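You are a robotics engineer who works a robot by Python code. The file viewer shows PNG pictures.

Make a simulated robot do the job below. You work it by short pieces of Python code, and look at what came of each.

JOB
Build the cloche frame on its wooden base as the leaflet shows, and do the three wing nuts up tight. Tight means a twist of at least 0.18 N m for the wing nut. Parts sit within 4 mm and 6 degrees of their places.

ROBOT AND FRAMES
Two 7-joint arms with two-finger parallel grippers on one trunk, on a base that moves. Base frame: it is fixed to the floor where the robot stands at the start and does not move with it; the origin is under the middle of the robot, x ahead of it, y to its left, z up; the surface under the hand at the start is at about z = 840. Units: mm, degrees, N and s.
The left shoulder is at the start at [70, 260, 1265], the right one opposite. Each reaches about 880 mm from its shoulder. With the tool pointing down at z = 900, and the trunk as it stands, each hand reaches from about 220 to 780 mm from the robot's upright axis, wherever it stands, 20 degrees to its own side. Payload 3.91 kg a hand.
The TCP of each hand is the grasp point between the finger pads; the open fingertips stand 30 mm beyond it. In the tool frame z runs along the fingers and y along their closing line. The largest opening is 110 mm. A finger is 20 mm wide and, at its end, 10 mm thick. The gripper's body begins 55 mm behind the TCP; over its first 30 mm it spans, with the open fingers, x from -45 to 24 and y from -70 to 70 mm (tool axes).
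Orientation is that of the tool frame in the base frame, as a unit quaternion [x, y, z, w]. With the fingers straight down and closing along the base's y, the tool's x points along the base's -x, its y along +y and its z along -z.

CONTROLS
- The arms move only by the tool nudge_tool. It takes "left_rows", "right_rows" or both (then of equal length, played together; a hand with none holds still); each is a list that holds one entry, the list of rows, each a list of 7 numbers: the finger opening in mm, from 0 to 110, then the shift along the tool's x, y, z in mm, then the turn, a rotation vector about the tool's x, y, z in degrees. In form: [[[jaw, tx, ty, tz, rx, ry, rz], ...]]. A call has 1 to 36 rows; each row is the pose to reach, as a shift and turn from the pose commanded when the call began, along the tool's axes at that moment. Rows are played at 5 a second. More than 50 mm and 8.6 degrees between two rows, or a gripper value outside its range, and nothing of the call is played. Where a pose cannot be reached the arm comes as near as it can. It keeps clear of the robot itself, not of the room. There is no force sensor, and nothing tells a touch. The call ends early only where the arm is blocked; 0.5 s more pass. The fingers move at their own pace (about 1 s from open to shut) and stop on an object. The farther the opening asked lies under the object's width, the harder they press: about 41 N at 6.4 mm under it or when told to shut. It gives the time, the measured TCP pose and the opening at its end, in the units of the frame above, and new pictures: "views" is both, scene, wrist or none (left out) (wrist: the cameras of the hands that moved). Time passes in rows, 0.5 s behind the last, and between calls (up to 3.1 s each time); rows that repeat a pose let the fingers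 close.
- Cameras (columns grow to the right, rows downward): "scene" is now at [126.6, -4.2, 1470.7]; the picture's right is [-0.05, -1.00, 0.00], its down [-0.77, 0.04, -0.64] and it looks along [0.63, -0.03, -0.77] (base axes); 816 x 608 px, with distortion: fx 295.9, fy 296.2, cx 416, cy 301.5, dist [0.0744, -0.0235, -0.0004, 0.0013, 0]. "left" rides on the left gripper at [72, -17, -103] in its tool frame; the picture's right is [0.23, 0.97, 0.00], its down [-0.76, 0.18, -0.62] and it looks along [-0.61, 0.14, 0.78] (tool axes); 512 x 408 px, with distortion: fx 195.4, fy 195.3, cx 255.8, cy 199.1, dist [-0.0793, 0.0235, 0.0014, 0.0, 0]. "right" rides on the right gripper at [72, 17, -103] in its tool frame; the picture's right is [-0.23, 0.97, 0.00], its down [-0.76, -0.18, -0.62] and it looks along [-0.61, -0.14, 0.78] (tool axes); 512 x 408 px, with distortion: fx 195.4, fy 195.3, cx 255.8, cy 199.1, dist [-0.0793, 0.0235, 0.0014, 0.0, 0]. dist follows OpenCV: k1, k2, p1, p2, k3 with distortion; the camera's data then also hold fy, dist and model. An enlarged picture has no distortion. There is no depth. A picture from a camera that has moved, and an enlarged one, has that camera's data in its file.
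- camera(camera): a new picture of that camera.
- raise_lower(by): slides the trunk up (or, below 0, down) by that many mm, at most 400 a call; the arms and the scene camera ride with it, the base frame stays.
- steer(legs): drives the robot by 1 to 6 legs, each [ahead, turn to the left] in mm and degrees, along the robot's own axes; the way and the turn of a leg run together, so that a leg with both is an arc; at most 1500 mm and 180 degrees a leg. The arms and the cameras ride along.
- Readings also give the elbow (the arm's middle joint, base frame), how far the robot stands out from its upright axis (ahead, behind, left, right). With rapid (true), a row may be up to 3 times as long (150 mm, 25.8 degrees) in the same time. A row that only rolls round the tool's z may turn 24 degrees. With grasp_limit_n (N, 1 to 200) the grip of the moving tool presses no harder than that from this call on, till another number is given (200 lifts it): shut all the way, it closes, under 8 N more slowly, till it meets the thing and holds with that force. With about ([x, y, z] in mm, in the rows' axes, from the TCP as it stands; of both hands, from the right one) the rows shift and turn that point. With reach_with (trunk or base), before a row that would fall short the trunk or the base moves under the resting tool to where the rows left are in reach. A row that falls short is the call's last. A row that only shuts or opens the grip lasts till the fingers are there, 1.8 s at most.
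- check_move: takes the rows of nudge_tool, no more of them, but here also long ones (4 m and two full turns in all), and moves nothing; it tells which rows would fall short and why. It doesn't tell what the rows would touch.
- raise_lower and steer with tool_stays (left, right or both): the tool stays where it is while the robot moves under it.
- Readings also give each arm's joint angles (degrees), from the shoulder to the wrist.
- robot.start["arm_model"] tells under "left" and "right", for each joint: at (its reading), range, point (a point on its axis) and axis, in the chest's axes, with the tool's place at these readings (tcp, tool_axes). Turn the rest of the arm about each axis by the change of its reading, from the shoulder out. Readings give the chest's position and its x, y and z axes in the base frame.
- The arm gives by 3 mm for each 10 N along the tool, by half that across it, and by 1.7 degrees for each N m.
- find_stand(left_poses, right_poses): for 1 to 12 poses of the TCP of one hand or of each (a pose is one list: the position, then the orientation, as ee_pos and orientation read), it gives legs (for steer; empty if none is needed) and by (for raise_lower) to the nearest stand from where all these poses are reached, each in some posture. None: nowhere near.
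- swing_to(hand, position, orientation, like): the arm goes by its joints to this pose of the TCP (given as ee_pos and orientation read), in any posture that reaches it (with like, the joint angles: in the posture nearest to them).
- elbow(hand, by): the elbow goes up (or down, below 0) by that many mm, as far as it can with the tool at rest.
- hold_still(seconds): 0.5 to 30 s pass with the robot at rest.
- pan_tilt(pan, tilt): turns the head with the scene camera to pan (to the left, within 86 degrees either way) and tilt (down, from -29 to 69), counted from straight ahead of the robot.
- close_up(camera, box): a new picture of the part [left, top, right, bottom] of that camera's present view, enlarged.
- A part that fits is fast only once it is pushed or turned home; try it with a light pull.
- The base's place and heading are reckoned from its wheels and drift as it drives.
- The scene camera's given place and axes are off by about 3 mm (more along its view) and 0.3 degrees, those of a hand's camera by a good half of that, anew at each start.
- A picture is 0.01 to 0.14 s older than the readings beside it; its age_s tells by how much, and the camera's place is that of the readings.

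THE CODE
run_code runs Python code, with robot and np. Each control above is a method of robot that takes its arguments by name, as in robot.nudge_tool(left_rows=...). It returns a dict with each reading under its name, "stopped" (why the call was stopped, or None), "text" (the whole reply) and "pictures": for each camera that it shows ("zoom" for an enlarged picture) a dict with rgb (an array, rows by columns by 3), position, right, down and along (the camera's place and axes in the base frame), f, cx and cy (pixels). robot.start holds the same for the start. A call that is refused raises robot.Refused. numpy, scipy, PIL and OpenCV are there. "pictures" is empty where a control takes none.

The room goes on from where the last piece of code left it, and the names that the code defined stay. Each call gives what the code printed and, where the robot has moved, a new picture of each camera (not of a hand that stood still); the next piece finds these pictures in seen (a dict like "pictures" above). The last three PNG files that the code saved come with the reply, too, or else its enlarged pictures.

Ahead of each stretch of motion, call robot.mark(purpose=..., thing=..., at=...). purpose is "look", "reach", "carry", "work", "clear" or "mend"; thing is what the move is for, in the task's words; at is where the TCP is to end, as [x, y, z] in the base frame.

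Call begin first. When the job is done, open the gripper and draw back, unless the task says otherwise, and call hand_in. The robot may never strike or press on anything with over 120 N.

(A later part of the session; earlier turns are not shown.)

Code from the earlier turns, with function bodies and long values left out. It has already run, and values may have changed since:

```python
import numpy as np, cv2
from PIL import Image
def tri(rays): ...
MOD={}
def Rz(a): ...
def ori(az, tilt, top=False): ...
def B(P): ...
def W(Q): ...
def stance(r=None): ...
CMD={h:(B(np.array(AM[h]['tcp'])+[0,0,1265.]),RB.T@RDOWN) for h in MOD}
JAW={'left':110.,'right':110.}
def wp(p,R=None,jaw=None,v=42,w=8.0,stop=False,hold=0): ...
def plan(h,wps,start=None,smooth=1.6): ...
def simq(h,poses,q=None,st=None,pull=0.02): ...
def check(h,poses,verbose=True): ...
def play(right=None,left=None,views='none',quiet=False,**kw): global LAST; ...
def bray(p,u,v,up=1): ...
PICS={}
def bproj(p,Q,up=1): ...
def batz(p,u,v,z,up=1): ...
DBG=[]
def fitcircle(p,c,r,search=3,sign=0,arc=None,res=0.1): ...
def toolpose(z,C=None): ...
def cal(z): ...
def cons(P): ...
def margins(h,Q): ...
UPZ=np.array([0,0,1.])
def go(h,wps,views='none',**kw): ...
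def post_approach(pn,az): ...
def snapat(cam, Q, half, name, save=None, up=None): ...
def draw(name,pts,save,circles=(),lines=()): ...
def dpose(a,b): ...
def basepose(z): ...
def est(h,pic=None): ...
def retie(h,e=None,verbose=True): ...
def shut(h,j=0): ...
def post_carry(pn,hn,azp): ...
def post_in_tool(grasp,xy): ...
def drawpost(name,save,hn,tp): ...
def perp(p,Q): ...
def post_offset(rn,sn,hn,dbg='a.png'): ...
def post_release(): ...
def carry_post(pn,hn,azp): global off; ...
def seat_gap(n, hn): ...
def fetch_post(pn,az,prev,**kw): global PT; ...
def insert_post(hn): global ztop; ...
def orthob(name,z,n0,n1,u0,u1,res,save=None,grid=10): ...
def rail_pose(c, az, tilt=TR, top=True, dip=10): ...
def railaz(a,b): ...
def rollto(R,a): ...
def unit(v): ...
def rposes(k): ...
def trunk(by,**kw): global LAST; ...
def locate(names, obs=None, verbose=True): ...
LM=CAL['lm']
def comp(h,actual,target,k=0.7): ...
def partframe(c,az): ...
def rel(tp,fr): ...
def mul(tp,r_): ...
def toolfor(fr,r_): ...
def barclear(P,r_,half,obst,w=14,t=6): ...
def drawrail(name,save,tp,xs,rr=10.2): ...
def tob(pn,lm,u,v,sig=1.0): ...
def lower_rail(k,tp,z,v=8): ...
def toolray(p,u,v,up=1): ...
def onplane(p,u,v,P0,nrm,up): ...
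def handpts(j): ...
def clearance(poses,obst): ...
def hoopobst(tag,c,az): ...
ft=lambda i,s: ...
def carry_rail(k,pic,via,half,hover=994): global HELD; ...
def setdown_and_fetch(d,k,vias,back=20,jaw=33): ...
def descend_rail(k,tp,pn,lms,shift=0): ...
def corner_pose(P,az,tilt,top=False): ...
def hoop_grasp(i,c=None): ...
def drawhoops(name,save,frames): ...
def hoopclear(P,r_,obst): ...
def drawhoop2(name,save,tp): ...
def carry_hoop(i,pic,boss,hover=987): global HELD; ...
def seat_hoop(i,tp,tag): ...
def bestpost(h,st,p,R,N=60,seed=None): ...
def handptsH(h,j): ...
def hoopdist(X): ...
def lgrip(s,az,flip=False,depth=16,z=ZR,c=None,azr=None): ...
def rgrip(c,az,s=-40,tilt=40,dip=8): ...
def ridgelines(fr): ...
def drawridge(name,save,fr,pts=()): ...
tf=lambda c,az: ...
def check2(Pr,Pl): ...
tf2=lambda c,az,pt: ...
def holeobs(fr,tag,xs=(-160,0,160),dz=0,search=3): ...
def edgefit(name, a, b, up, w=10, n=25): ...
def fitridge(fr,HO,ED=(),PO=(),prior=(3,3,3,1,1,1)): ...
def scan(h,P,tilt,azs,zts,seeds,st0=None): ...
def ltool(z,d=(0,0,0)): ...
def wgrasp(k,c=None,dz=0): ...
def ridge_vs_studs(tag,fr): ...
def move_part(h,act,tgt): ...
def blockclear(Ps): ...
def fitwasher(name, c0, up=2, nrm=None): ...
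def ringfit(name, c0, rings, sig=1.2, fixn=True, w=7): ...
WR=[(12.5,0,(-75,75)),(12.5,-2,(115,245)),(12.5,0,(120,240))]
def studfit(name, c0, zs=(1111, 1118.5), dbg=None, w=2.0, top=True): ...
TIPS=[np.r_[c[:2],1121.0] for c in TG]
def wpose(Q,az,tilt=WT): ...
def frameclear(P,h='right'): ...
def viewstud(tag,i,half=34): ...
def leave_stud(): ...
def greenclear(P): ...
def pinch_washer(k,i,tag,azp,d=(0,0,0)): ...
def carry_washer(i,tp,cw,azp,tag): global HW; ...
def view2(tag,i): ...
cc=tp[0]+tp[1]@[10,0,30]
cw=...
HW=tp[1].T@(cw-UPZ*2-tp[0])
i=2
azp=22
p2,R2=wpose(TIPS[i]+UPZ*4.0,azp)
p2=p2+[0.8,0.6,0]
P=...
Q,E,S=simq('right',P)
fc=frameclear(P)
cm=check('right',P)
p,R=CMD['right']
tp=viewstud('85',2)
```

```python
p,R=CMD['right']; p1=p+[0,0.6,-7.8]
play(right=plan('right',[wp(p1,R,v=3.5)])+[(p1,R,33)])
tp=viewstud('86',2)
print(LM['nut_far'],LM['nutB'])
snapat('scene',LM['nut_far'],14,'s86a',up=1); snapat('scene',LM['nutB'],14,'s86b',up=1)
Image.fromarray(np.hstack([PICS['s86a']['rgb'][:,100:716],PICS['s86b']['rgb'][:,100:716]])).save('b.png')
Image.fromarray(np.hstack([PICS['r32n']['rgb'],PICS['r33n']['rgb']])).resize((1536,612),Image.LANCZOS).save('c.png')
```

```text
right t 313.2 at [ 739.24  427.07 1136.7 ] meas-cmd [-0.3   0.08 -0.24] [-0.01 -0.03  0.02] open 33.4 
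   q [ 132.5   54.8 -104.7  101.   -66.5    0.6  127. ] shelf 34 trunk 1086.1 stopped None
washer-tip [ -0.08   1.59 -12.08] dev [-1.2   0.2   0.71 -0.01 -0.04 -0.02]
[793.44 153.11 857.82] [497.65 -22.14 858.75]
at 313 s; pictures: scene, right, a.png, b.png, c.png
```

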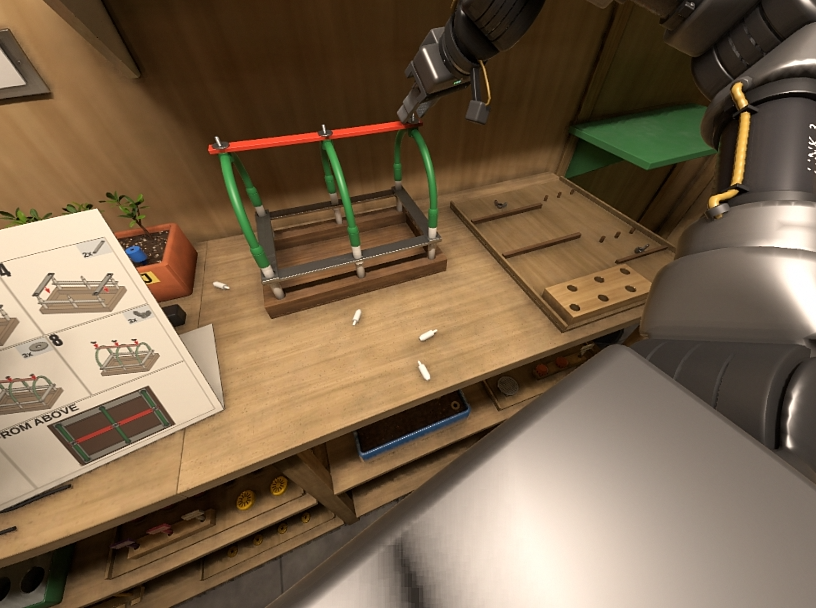

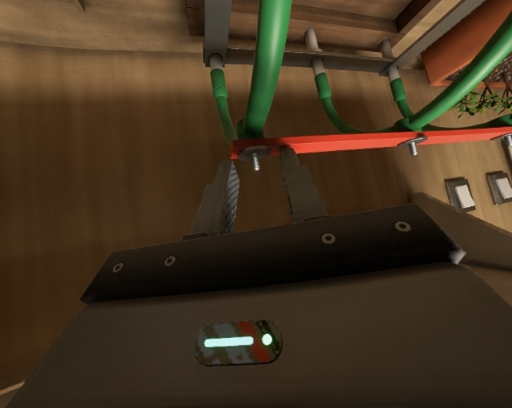

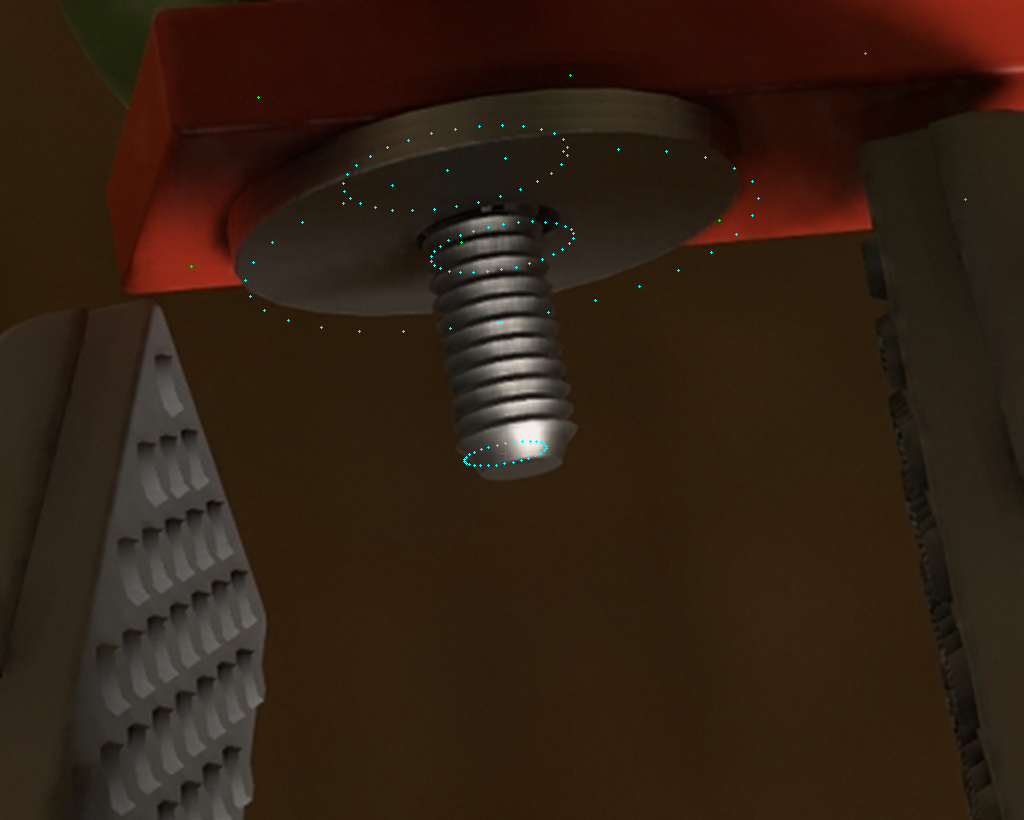

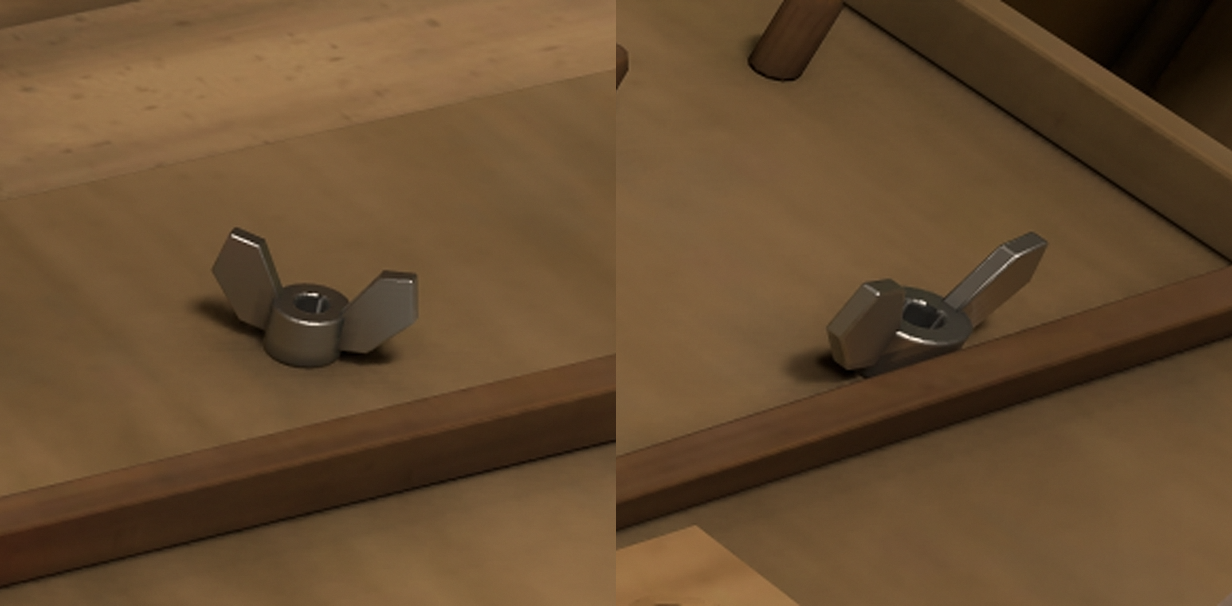

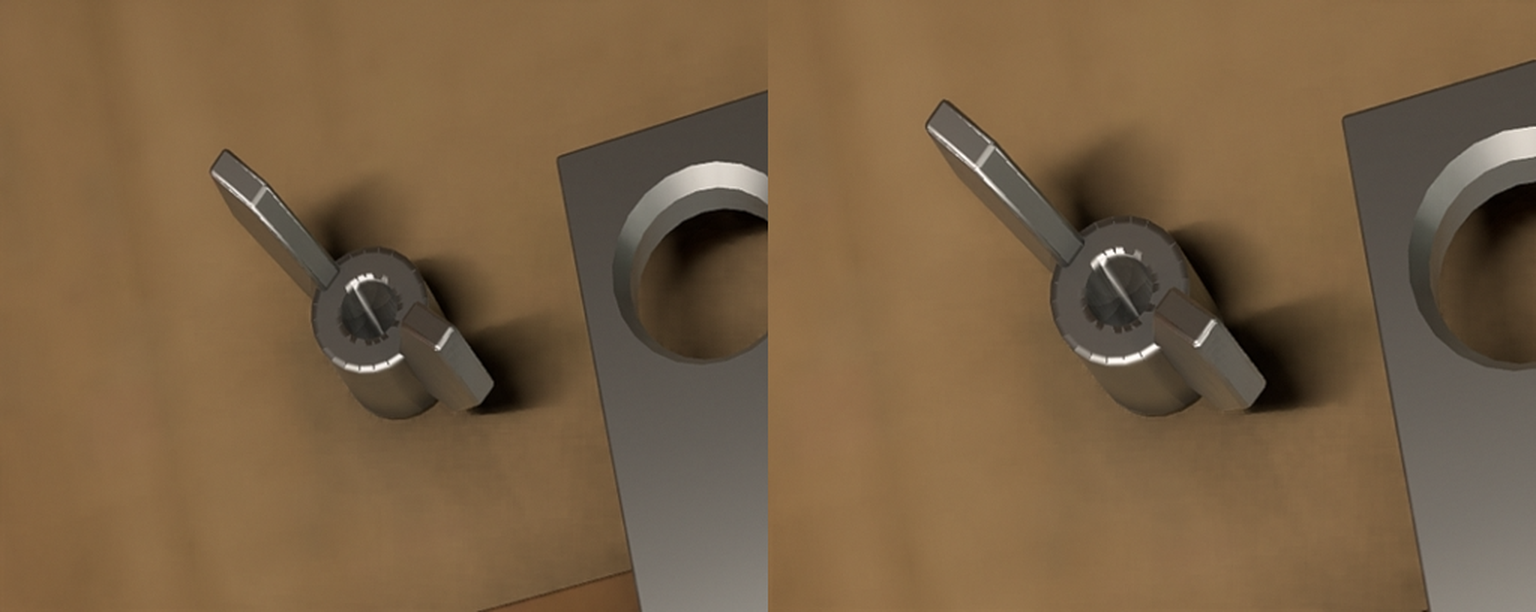

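```python
a=cal('s86a'); k=1024/768/2  # picture c was scaled
k=PICS['r32n']['rgb'].shape[1]/768
def rr_(nm,u,v): return bray(cal(nm),u*k,v*k)
hub,e=tri([bray(a,412,302),rr_('r32n',370,310),rr_('r33n',1119-768,290)]); print('hub top',hub,e)
f1,e1=tri([bray(a,336,230),rr_('r32n',219,161),rr_('r33n',936-768,113)]); f2,e2=tri([bray(a,516,275),rr_('r32n',446,339),rr_('r33n',1206-768,336)]); print(f1,e1,f2,e2)
d=f1-f2; azw=np.degrees(np.arctan2(d[1],d[0])); print(azw,np.linalg.norm(d))
A=Rz(azw); P0=hub+A[:,1]*1.6
for uv in[(265,241),(232,233),(213,270),(238,318),(265,330),(281,292),(345,308),(384,278),(414,280),(416,322),(366,353),(342,350)]:
    q=onplane(a,uv[0]+100,uv[1],P0,A[:,1],1); print(uv,(A.T@(q-np.r_[hub[:2],849])).round(1))
print('hub bottom front',batz(a,402,366,849)-hub, 'hub top L/R',batz(a,377,300,hub[2])-hub,batz(a,448,305,hub[2])-hub)
c_,rr,s=fitcircle(cal('r33n'),hub,6.5,1); c2,r2,s=fitcircle(cal('r33n'),hub,3.2,.6); print(c_,rr,c2,r2); DBG.clear()
b=cal('s86b'); hb=batz(b,920-616+100,316,hub[2]); print('nutB hub',hb)
print('nutB wing tops',batz(b,880-616+100,282,849+19.5),batz(b,1030-616+100,235,849+19.5))
print('bearer',batz(b,100,460,861),batz(b,716,266,861),batz(b,100,503,861),batz(b,716,303,861))
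```

```text
hub top [794.13 152.7  857.57] [0.12 0.16 0.22]
[806.92 162.82 867.49] [0.26 0.15 0.24] [780.47 142.41 867.71] [0.07 0.22 0.22]
37.6641157891712 33.41227649451968
(265, 241) [10.3  1.6 18.4]
(232, 233) [16.4  1.6 18.3]
(213, 270) [18.4  1.6 10.5]
(238, 318) [12.1  1.6  2.6]
(265, 330) [6.8 1.6 1.7]
(281, 292) [5.5 1.6 9.7]
(345, 308) [-6.5  1.6  9.9]
(384, 278) [-12.    1.6  17.3]
(414, 280) [-17.3   1.6  18.4]
(416, 322) [-19.4   1.6  10.8]
(366, 353) [-12.    1.6   2.5]
(342, 350) [-7.7  1.6  1.9]
hub bottom front [-6.27  4.16 -8.57] hub top L/R [2.88 5.48 0.  ] [-3.62 -5.32  0.  ]
[793.71 152.84 857.57] 6.6296619261323 [793.91 153.13 857.57] 3.4444064735423225
nutB hub [497.01 -21.77 857.57]
nutB wing tops [497.43  -6.02 868.5 ] [496.85 -36.09 868.5 ]
bearer [487.72  51.93 861.  ] [484.8  -69.89 861.  ] [480.63  59.54 861.  ] [478.45 -62.   861.  ]
at 313 s; pictures: none, as the robot has not moved
```

```python
def nutpose(base,az,tilt,x=-13.5,z=5.5): return corner_pose(np.array(base,float)+Rz(az)@[x,0,z],az,tilt)
st=stance()
for tilt in(47,52):
  for zt in(1000,1086,1180,1300,1420):
    row=[]
    for i in range(3):
        base=np.r_[TIPS[i][:2],1119]; s_=st[:3]+(zt,)
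        q0=bestpost('right',s_,*nutpose(base,22,tilt),N=16,seed=[120,40,-100,100,-65,-10,135])[1]; lim=[]
        for azs in(np.arange(22,70,3.),np.arange(22,-60,-3.)):
            Q,E,S=simq('right',[(*nutpose(base,a,tilt),0) for a in azs],q=q0,st=s_,pull=0.1); mg=np.minimum(Q-MOD['right']['lo'],MOD['right']['hi']-Q).min(1)
            bad=np.where((E>0.5)|(S<10)|(mg<3))[0]; j=bad[0] if len(bad) else len(azs); lim.append((int(azs[j-1]) if j else None,'S' if j<len(azs) and S[j]<10 else 'J%d'%(np.minimum(Q-MOD['right']['lo'],MOD['right']['hi']-Q)[min(j,len(azs)-1)].argmin()+1)))
        row.append(lim)
    print(tilt,zt,row)
```

```text
47 1000 [[(43, 'S'), (-8, 'J5')], [(43, 'S'), (-8, 'J7')], [(40, 'S'), (-17, 'J7')]]
47 1086 [[(43, 'S'), (4, 'J5')], [(43, 'S'), (4, 'J7')], [(40, 'S'), (-8, 'J7')]]
47 1180 [[(43, 'S'), (10, 'J7')], [(43, 'S'), (7, 'J7')], [(40, 'S'), (-5, 'J7')]]
47 1300 [[(31, 'S'), (10, 'J7')], [(40, 'S'), (10, 'J7')], [(40, 'S'), (-5, 'J5')]]
47 1420 [[(None, 'S'), (None, 'S')], [(31, 'S'), (1, 'J5')], [(40, 'S'), (-11, 'J5')]]
52 1000 [[(49, 'S'), (-2, 'J5')], [(46, 'S'), (-2, 'J7')], [(46, 'S'), (-14, 'J7')]]
52 1086 [[(49, 'S'), (7, 'J7')], [(49, 'S'), (7, 'J7')], [(46, 'S'), (-5, 'J7')]]
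52 1180 [[(43, 'S'), (13, 'J7')], [(46, 'S'), (10, 'J7')], [(46, 'S'), (-2, 'J7')]]
52 1300 [[(34, 'S'), (13, 'J5')], [(43, 'S'), (10, 'J7')], [(46, 'S'), (-2, 'J7')]]
52 1420 [[(28, 'S'), (-47, 'S')], [(43, 'S'), (4, 'J5')], [(43, 'S'), (-8, 'J5')]]
at 313 s; pictures: none, as the robot has not moved
```

```python
WP=np.array([(6,9.5),(11,18),(17,18.5),(19,10.7),(12,2.5),(7,1.8)])
def nutlines(fr):
    c,A=fr; Ls=[]
    for s in(-1,1):
        for y in(-1.5,1.5):
            V=[c+A@[s*x,y,zz] for x,zz in WP]; Ls+=list(zip(V,V[1:]))
    return Ls,[(c+A@[0,0,8.8],6.6,A),(c,7.3,A),(c+A@[0,0,8.8],3.2,A)]
def drawnut(name,save,fr,pts=(),circ=(),lines=(),gain=1.0):
    z=cal(name); up=z['up']; im=np.array(Image.fromarray(z['rgb']).resize((int(z['rgb'].shape[1]*up),int(z['rgb'].shape[0]*up)),Image.LANCZOS))
    im=(255*(im/255.)**(1/gain)).astype(np.uint8)
    Ls,C=nutlines(fr) if fr is not None else ([],[])
    def dot(X,col):
        for u,v in bproj(z,X,up):
            if abs(u)<5000 and abs(v)<5000: cv2.circle(im,(int(round(u)),int(round(v))),1,col,-1)
    for a,b in Ls: dot(np.linspace(a,b,5),(0,255,0))
    for a,b in lines: dot(np.linspace(a,b,12),(255,255,0))
    for c in list(C)+list(circ):
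        a=np.radians(np.arange(0,360,15)); Rm=c[2] if len(c)>2 else np.eye(3); dot(np.array(c[0])+np.c_[np.cos(a),np.sin(a),0*a]@Rm.T*c[1],(0,255,255))
    for q in pts:
        u,v=bproj(z,q,up)[0]; cv2.drawMarker(im,(int(round(u)),int(round(v))),(255,0,255),cv2.MARKER_CROSS,11,1)
    if save: Image.fromarray(im).save(save)
    return im
NT=50; NF=partframe([793.9,152.8,848.8],37.7)
pg,Rg=nutpose(NF[0],37.7,NT,-13.5,4.8); pre=pg-Rg[:,2]*16+UPZ*10
p1,R=CMD['right']
P=plan('right',[wp(p1-R[:,2]*14+UPZ*12,v=16),wp(p1-R[:,2]*30+UPZ*8+[-25,-45,0],v=34),wp([715,220,1080],ori(32,52),20),wp(pre+[-18,-6,50],Rg,18),wp(pre,Rg,18,v=18)],smooth=2.2)
Q,E,S=simq('right',P); fc=frameclear(P); print(len(P),E.max().round(1),margins('right',Q).round(),S.min().round(),fc,Q[-1].round()); cm=check('right',P+[(pg,Rg,18)])
X=handptsH('right',18)@Rg.T+pg; m_=(X-pg)@Rg[:,2]<-54; print('lowest body',X[m_][X[m_][:,2].argmin()].round())
assert E.max()<2 and S.min()>8 and min(fc[2:])>8 and 'every' in cm['text']
robot.mark(purpose='reach',thing='wing nut',at=[float(x) for x in W(pg)])
play(right=P,grasp_limit_n=200)
z=snapat('right',NF[0]+UPZ*12,44,'r87'); tp=toolpose(z); print(dpose(tp,CMD['right'])); drawnut('r87','a.png',NF,gain=1.4)
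snapat('scene',NF[0]+UPZ*12,18,'s87'); _=drawnut('s87','b.png',NF,[tp[0]+tp[1]@[10,9,30]],gain=1.4)
```

```text
17 0.0 [32. 66. 34. 41. 12. 77. 45.] 26.0 [5, 14, 21, 38, 50, 69, 101, 135, 170, 204, 229, 255, 272, 276, 274, 272, 271] [ 102.   75. -111.   58.  -39.   38.   64.]
right 18 rows | every row is in reach | sim err 0.0 shelf min 26 at 3 q [  97.   73. -110.   57.  -34.   38.   66.]
lowest body [666.  54. 867.]
right t 317.1 at [759.7  127.38 901.  ] meas-cmd [-0.72  0.45  0.17] [ 0.19  0.02 -0.36] open 18.4 
   q [ 107.7   74.9 -120.7   60.3  -33.9   38.9   68.8] shelf 147 trunk 1084.9 stopped None
[-0.97 -0.54  0.01  0.18  0.08 -0.34]
at 317 s; pictures: scene, right, a.png, b.png
```

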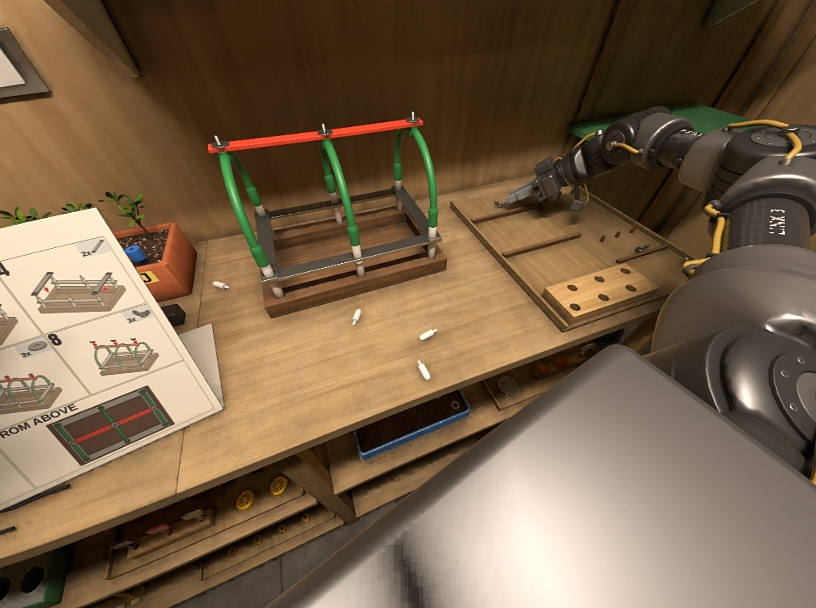

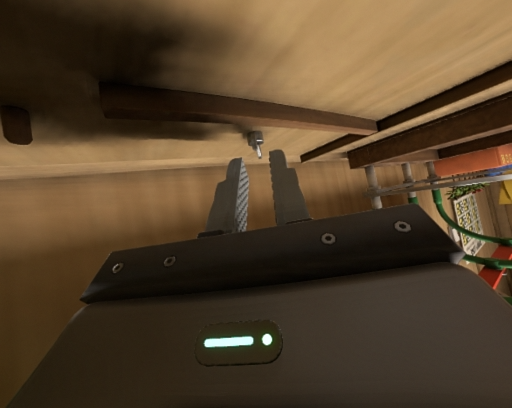

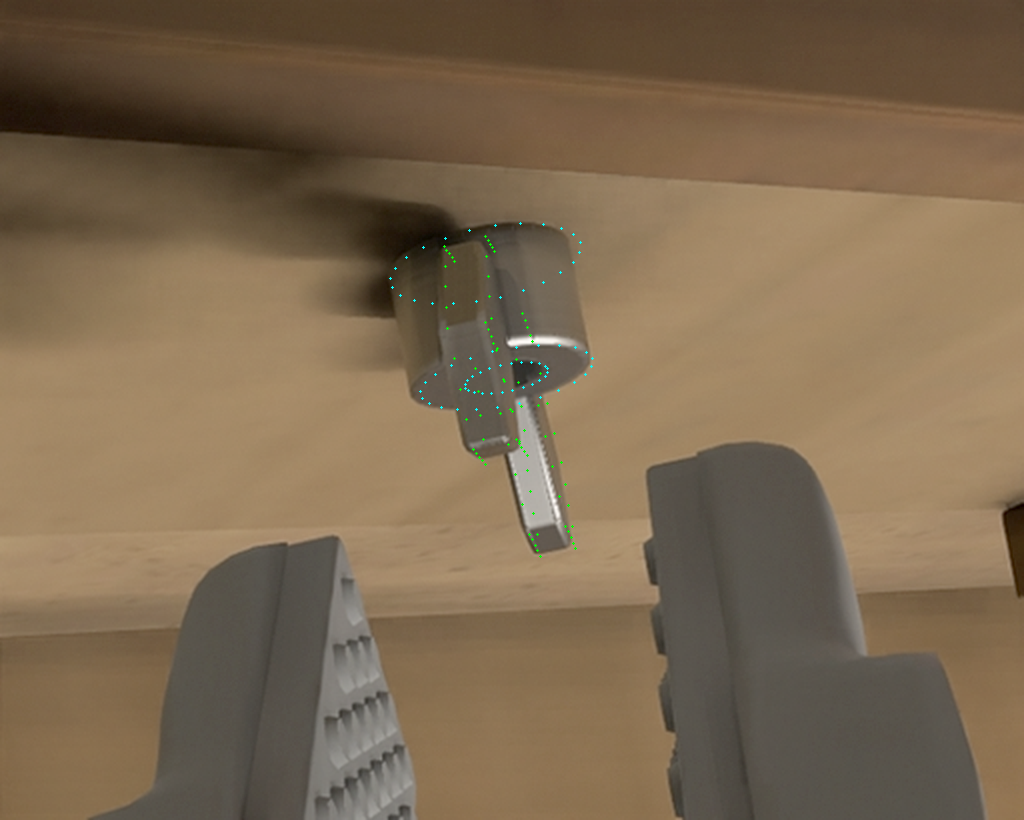

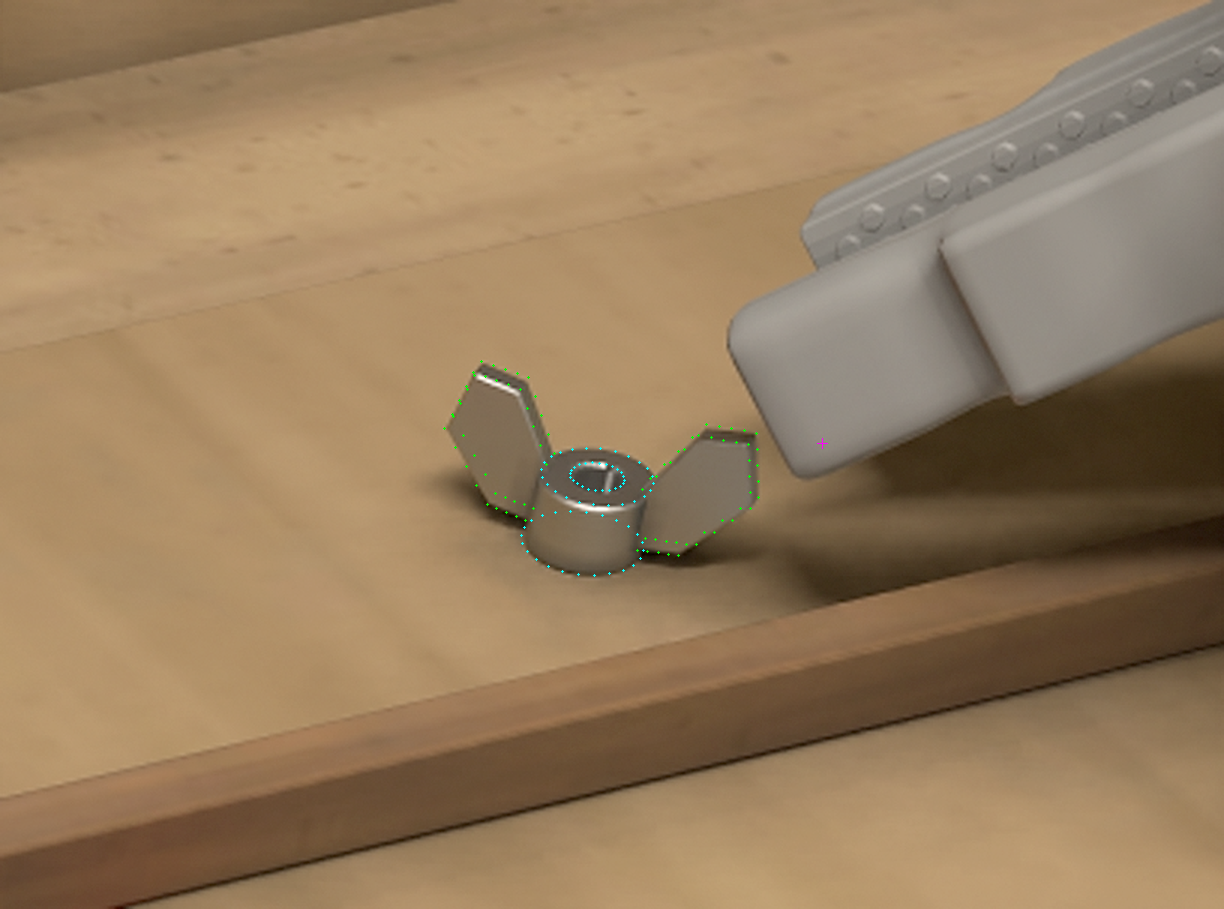

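```python
WP=np.array([(6,9.3),(11,17.8),(17,18.1),(19,10.5),(12,2.4),(6.8,1.7)])
def nutlines(fr):
    c,A=fr; Ls=[]
    for s in(-1,1):
        for y in(-1.5,1.5):
            V=[c+A@[s*x,y,zz] for x,zz in WP]; Ls+=list(zip(V,V[1:]))
    return Ls,[(c+A@[0,0,8.9],6.75,A),(c,6.8,A),(c+A@[0,0,8.9],3.2,A)]
NF=partframe(NF[0]+Rz(37.7)@[0,-0.4,0],37.7); pg,Rg=nutpose(NF[0],37.7,NT,-13.5,4.8)
p,R=comp('right',tp,(pg,Rg),0.7)
go('right',[wp(p-R[:,2]*6+UPZ*3,R,14,v=8),wp(p,R,12,v=4)])
z=snapat('right',NF[0]+UPZ*10,36,'r88'); tp=toolpose(z); print(dpose(tp,(pg,Rg))); drawnut('r88','a.png',NF,gain=1.4)
snapat('scene',NF[0]+UPZ*12,18,'s88'); _=drawnut('s88','b.png',NF,[tp[0]+tp[1]@[10,6,30]],gain=1.4)
```

```text
right t 319.0 at [769.51 133.59 880.  ] meas-cmd [-1.54 -0.9  -0.54] [ 0.09 -0.1   0.03] open 12.3 
   q [ 102.2   73.3 -119.    59.2  -29.    39.    70.4] shelf 137 trunk 1084.9 stopped None
[-0.93 -0.41 -0.02  0.   -0.26  0.23]
at 319 s; pictures: scene, right, a.png, b.png
```

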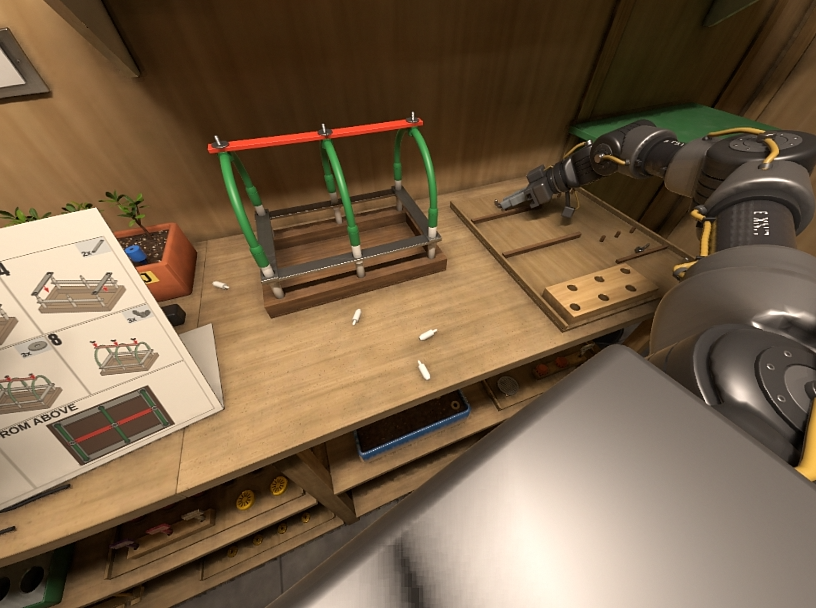

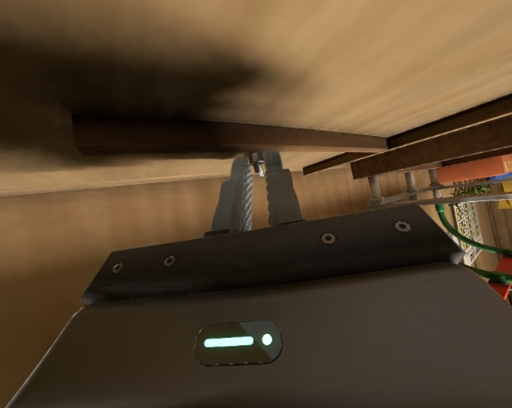

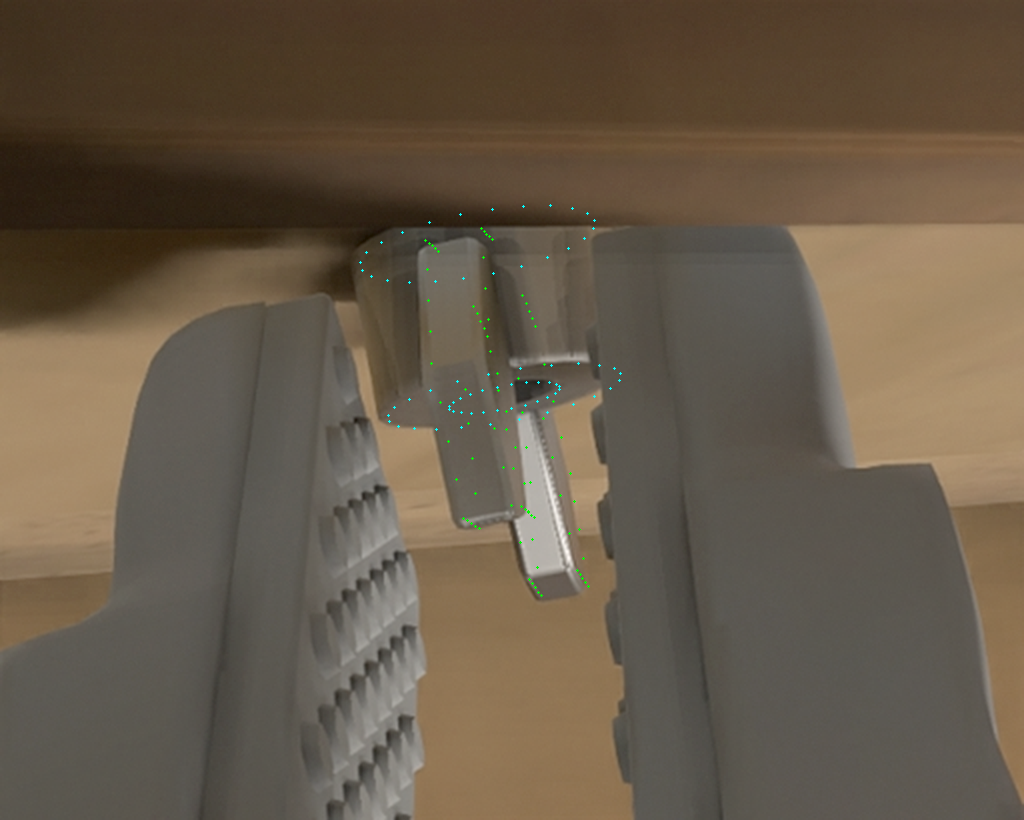

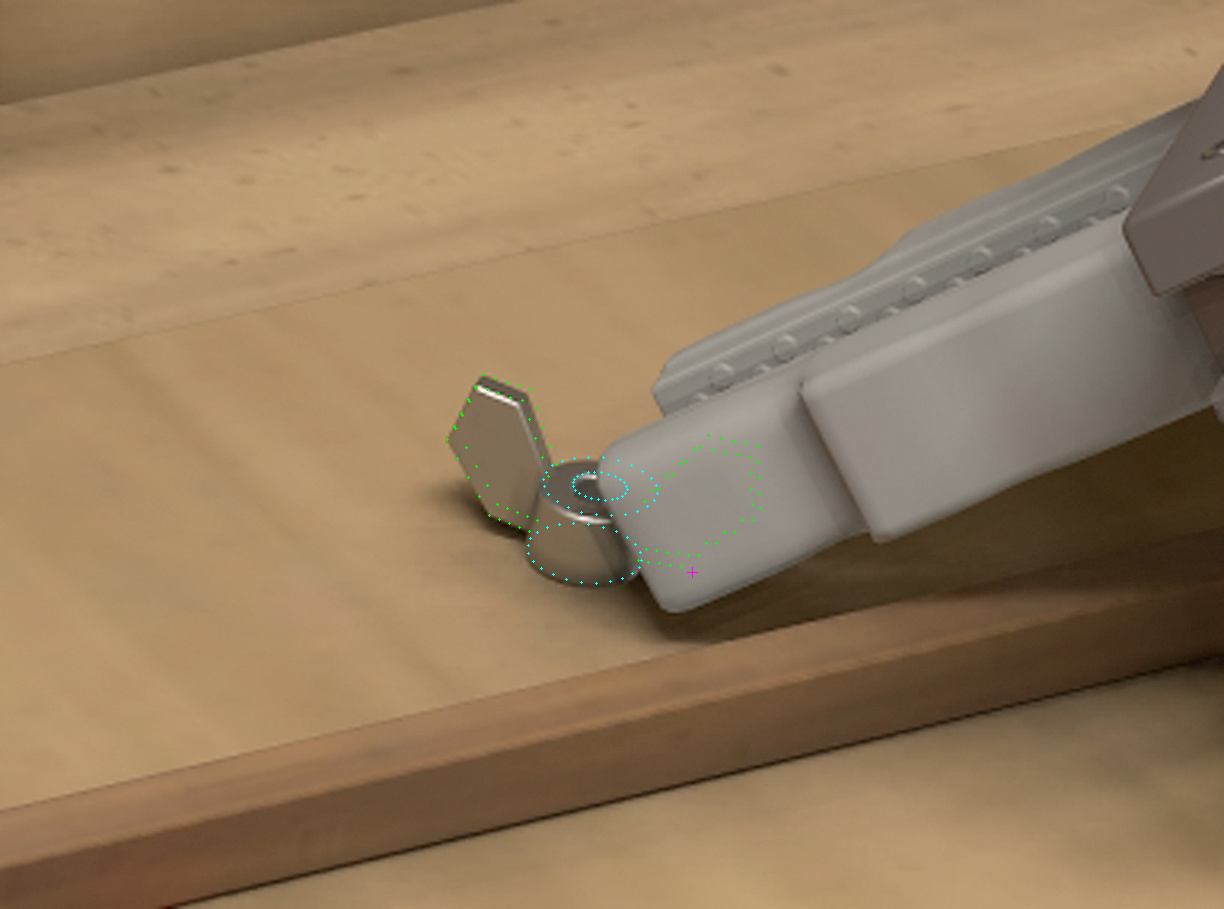

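```python
HN_=rel(tp,NF); b=HN_[0]+HN_[1]@[-13,0,10]; print(b); R0=ori(0,NT); HNUT=(HN_[0]-[0,HN_[0][1],0],R0.T)
p,R=CMD['right']
robot.mark(purpose='carry',thing='wing nut',at=[float(x) for x in W(nutpose(np.r_[TIPS[2][:2],1119],40,NT)[0])])
JAW['right']=0
play(right=shut('right')+plan('right',[wp(p+UPZ*30,v=14)]))
tp=est('right'); z=snapat('right',mul(tp,HNUT)[0]+UPZ*8,30,'r89'); tp=toolpose(z); fr=mul(tp,HNUT); drawnut('r89','a.png',fr,gain=1.4)
snapat('scene',fr[0]+UPZ*10,14,'s89'); _=drawnut('s89','b.png',fr,[tp[0]+tp[1]@[s*10,2,30] for s in(-1,1)],gain=1.4)
```

```text
[ 5.14 -0.26 27.76]
right t 320.6 at [769.53 134.35 912.1 ] meas-cmd [-1.51 -0.14  1.56] [ 0.09 -0.1   0.03] open 2.4 
   q [ 107.9   73.5 -119.3   59.3  -35.5   38.8   68.2] shelf 138 trunk 1084.8 stopped None
at 321 s; pictures: scene, right, a.png, b.png
```

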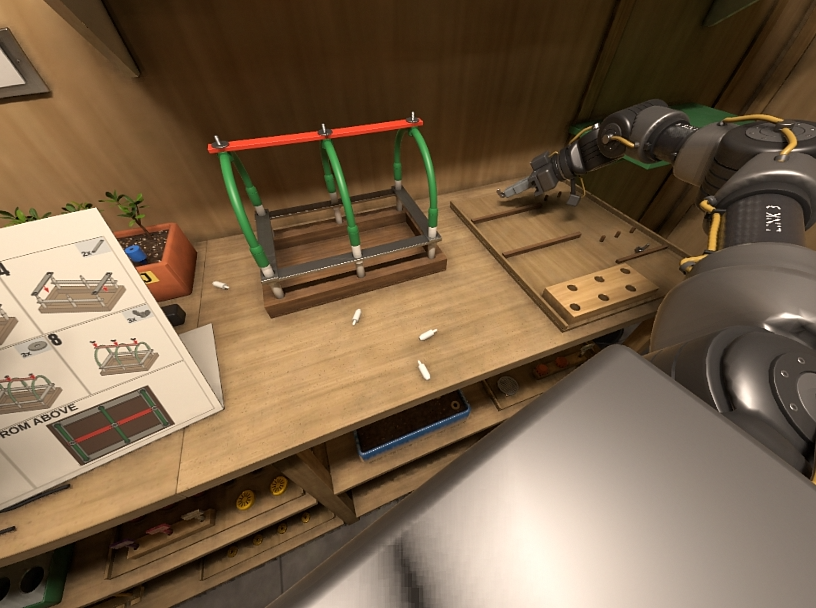

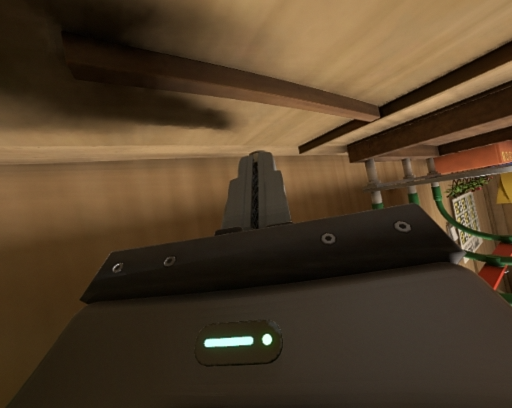

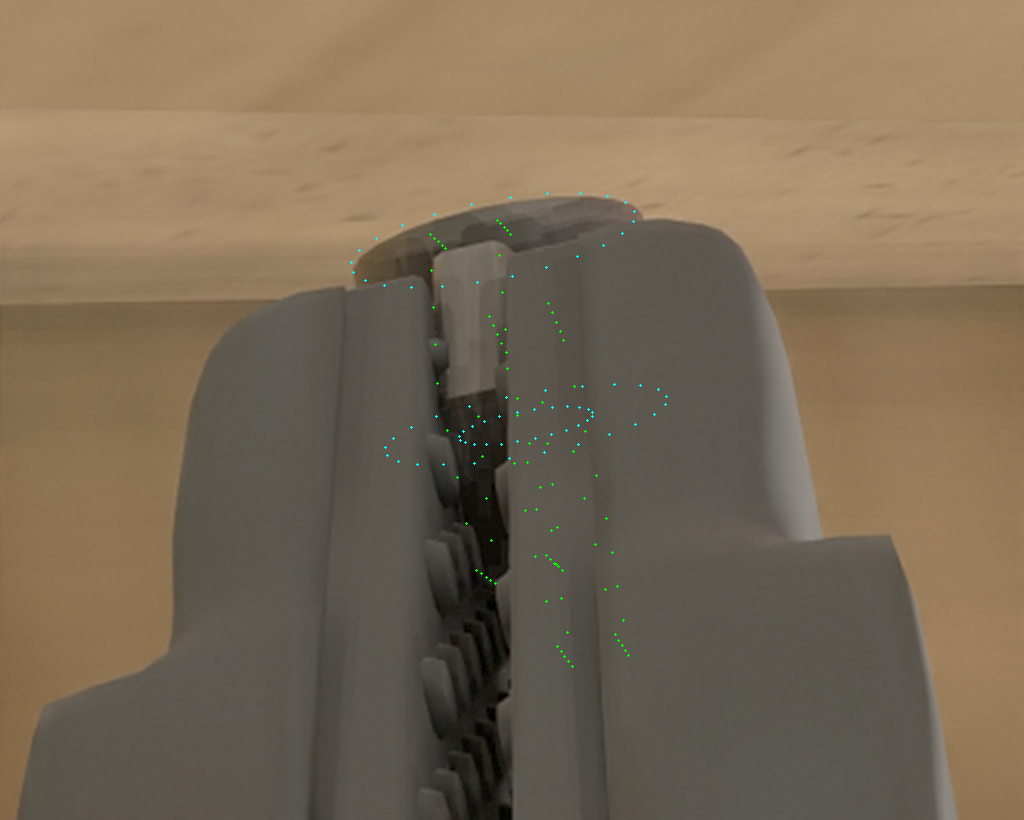

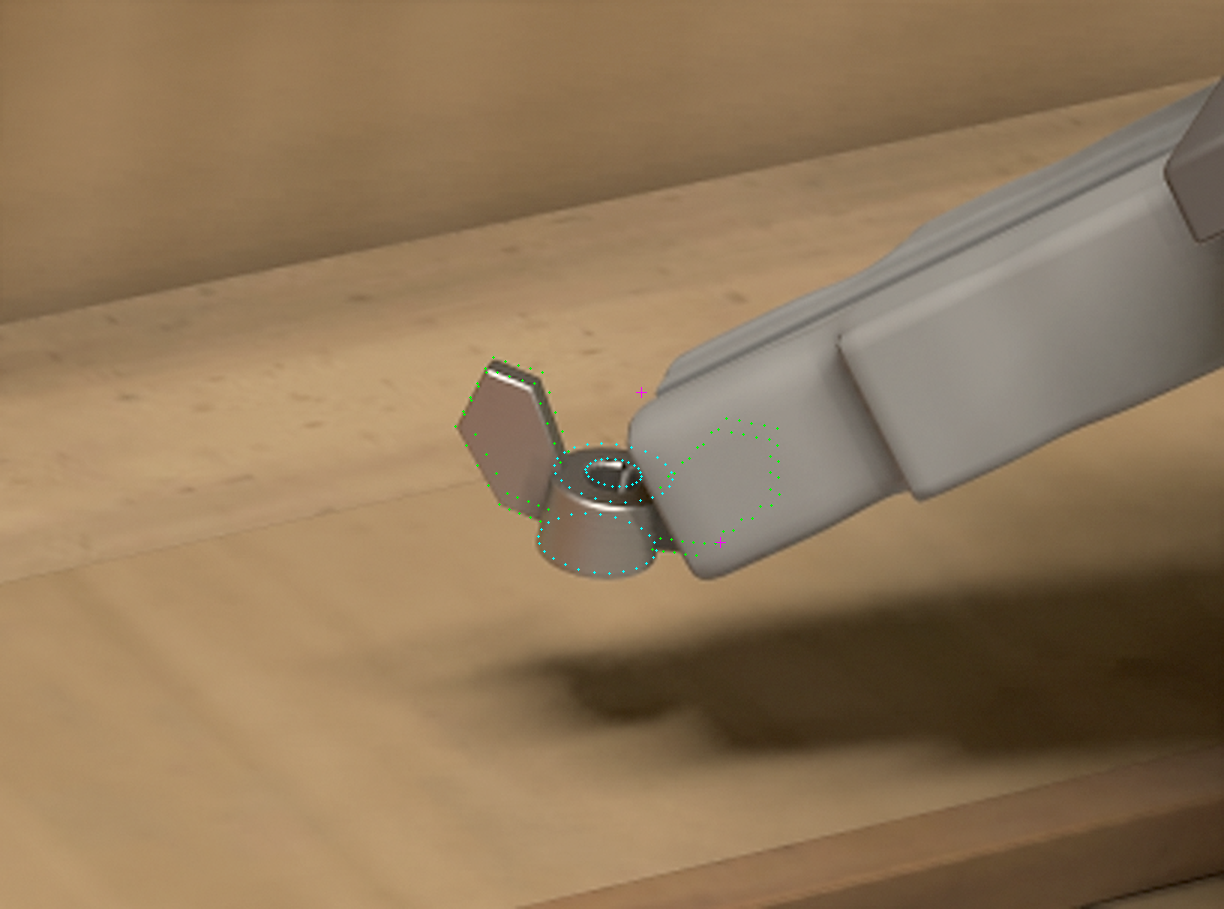

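```python
def npose(Q,az): return toolfor(partframe(Q,az),HNUT)
p,R=CMD['right']; AZS=39; p2,R2=npose(TIPS[2]+UPZ*3.5,AZS); p2=p2+[1.0,0.5,0]
P=plan('right',[wp(p+[-40,15,110],ori(36,52),v=38),wp(p2+[-28,-85,6],ori(AZS-2,52),v=38),wp(p2+[-6,-22,2.5],R2,v=26),wp(p2,R2,v=10)],smooth=2.2)
Q,E,S=simq('right',P); print(len(P),E.max().round(1),margins('right',Q).round(),S.round(),frameclear(P),Q[-1].round())
print([ (mul((a,b),HNUT)[0]-TIPS[2]).round() for a,b,c in P[-7:]])
ST=[(*npose(TIPS[2]-UPZ*2,a),0) for a in np.arange(AZS,-25,-5.)]
Q2,E2,S2=simq('right',ST,q=Q[-1]); print(S2.round(),E2.round(1),Q2[:,[4,6]].round().T)
cm=check('right',P+ST)
```

```text
16 0.0 [34. 68. 28. 49. 17. 77. 66.] [138. 147. 134. 120. 100.  83.  68.  57.  52.  37.  29.  29.  26.  24.  23.  22.] [260, 260, 255, 242, 218, 183, 149, 119, 92, 73, 56, 39, 28, 21, 17, 16] [ 131.   60. -100.   95.  -63.   14.  106.]
[array([-22., -89.,   1.]), array([-18., -63.,   8.]), array([-11., -39.,   7.]), array([ -5., -20.,   6.]), array([-1., -9.,  5.]), array([ 0., -2.,  4.]), array([1., 0., 4.])]
[24. 33. 38. 38. 38. 39. 41. 43. 46. 44. 41. 42. 42.] [ 0.   0.   0.   0.   0.   0.   0.   0.   0.   0.   0.  14.5 29.1] [[-63. -64. -66. -68. -70. -73. -75. -78. -80. -81. -83. -84. -84.]
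 [106. 112. 119. 125. 131. 138. 145. 152. 159. 166. 172. 172. 172.]]
right 29 rows | right hand would fall short: row 28, 29 (row 28: joint 5, 7 at its end (1 is at the shoulder); short by 3.0 mm and 5.0 degrees; another posture of the arm reaches the last pose; with reach_with the robot looks for a place from which the rows are in reach) | sim err 29.1 shelf min 22 at 15 q [ 140.   32. -118.  103.  -84.   -9.  172.]
at 321 s; pictures: scene
```

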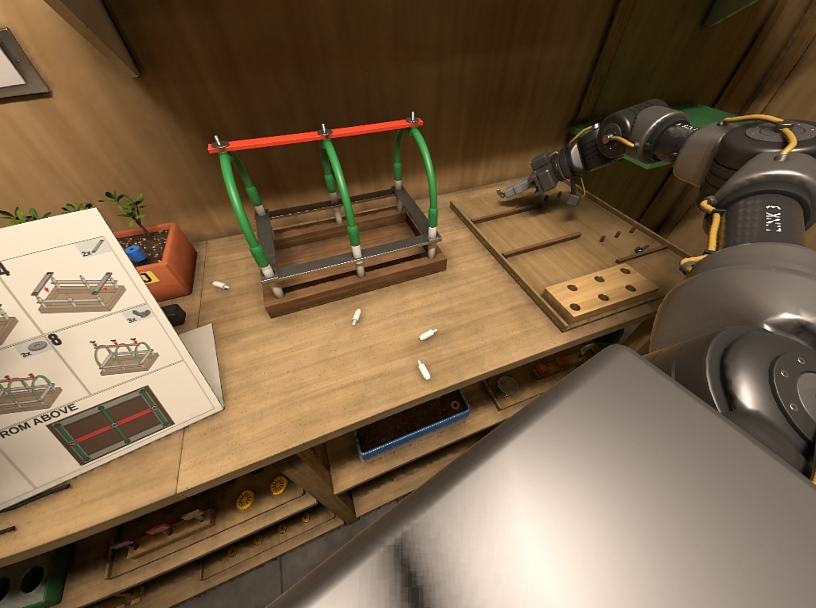

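```python
AZS=44; p2,R2=npose(TIPS[2]+UPZ*3.5,AZS); p2=p2+[1.0,0.5,0]
P=plan('right',[wp(p+[-40,15,110],ori(37,52),v=38),wp(p2+[-28,-85,6],ori(AZS-4,52),v=38),wp(p2+[-6,-22,2.5],R2,v=26),wp(p2,R2,v=10)],smooth=2.2)
Q,E,S=simq('right',P); print(S.round()); assert S.min()>9 and E.max()<1
play(right=P)
def viewnut(tag,i,gain=1.6,hs=20):
    z=snapat('right',TIPS[i],30,'r'+tag); tp=toolpose(z); fr=mul(tp,HNUT)
    print('nut-tip',(fr[0]-TIPS[i]).round(2),'az %.1f'%np.degrees(np.arctan2(fr[1][1,0],fr[1][0,0])),'dev',dpose(tp,CMD['right']).round(2))
    def stud(nm): 
        v=unit(np.cross(UPZ,TIPS[i]-B(cal(nm)['position']))); return [(TIPS[i]+v*s*3-UPZ*1.7,TIPS[i]+v*s*3-UPZ*12) for s in(-1,1)]
    C=[(TIPS[i],2.0),(np.r_[TIPS[i][:2],1109.1],12.5)]
    drawnut('r'+tag,'a.png',fr,[TIPS[i]],C,stud('r'+tag),gain)
    snapat('scene',TIPS[i]+UPZ*2,hs,'s'+tag); drawnut('s'+tag,'b.png',fr,[TIPS[i]],C,stud('s'+tag),gain)
    return tp
tp=viewnut('90',2)
snapat('left',[700,380,1230],70,'l90','c.png')
```

```text
[137. 147. 133. 118.  99.  81.  65.  53.  46.  37.  29.  24.  17.  13.  12.  11.]
right t 324.2 at [ 730.4   409.33 1157.1 ] meas-cmd [-0.94 -0.84  0.77] [-0.16 -0.03  0.1 ] open 2.4 
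   q [ 133.3   60.4 -105.3   92.9  -59.5   19.8  101.1] shelf 13 trunk 1086.9 stopped None
nut-tip [0.43 0.14 4.32] az 44.1 dev [-0.58 -0.31  0.85 -0.13 -0.06  0.06]
at 324 s; pictures: scene, right, a.png, b.png, c.png
```

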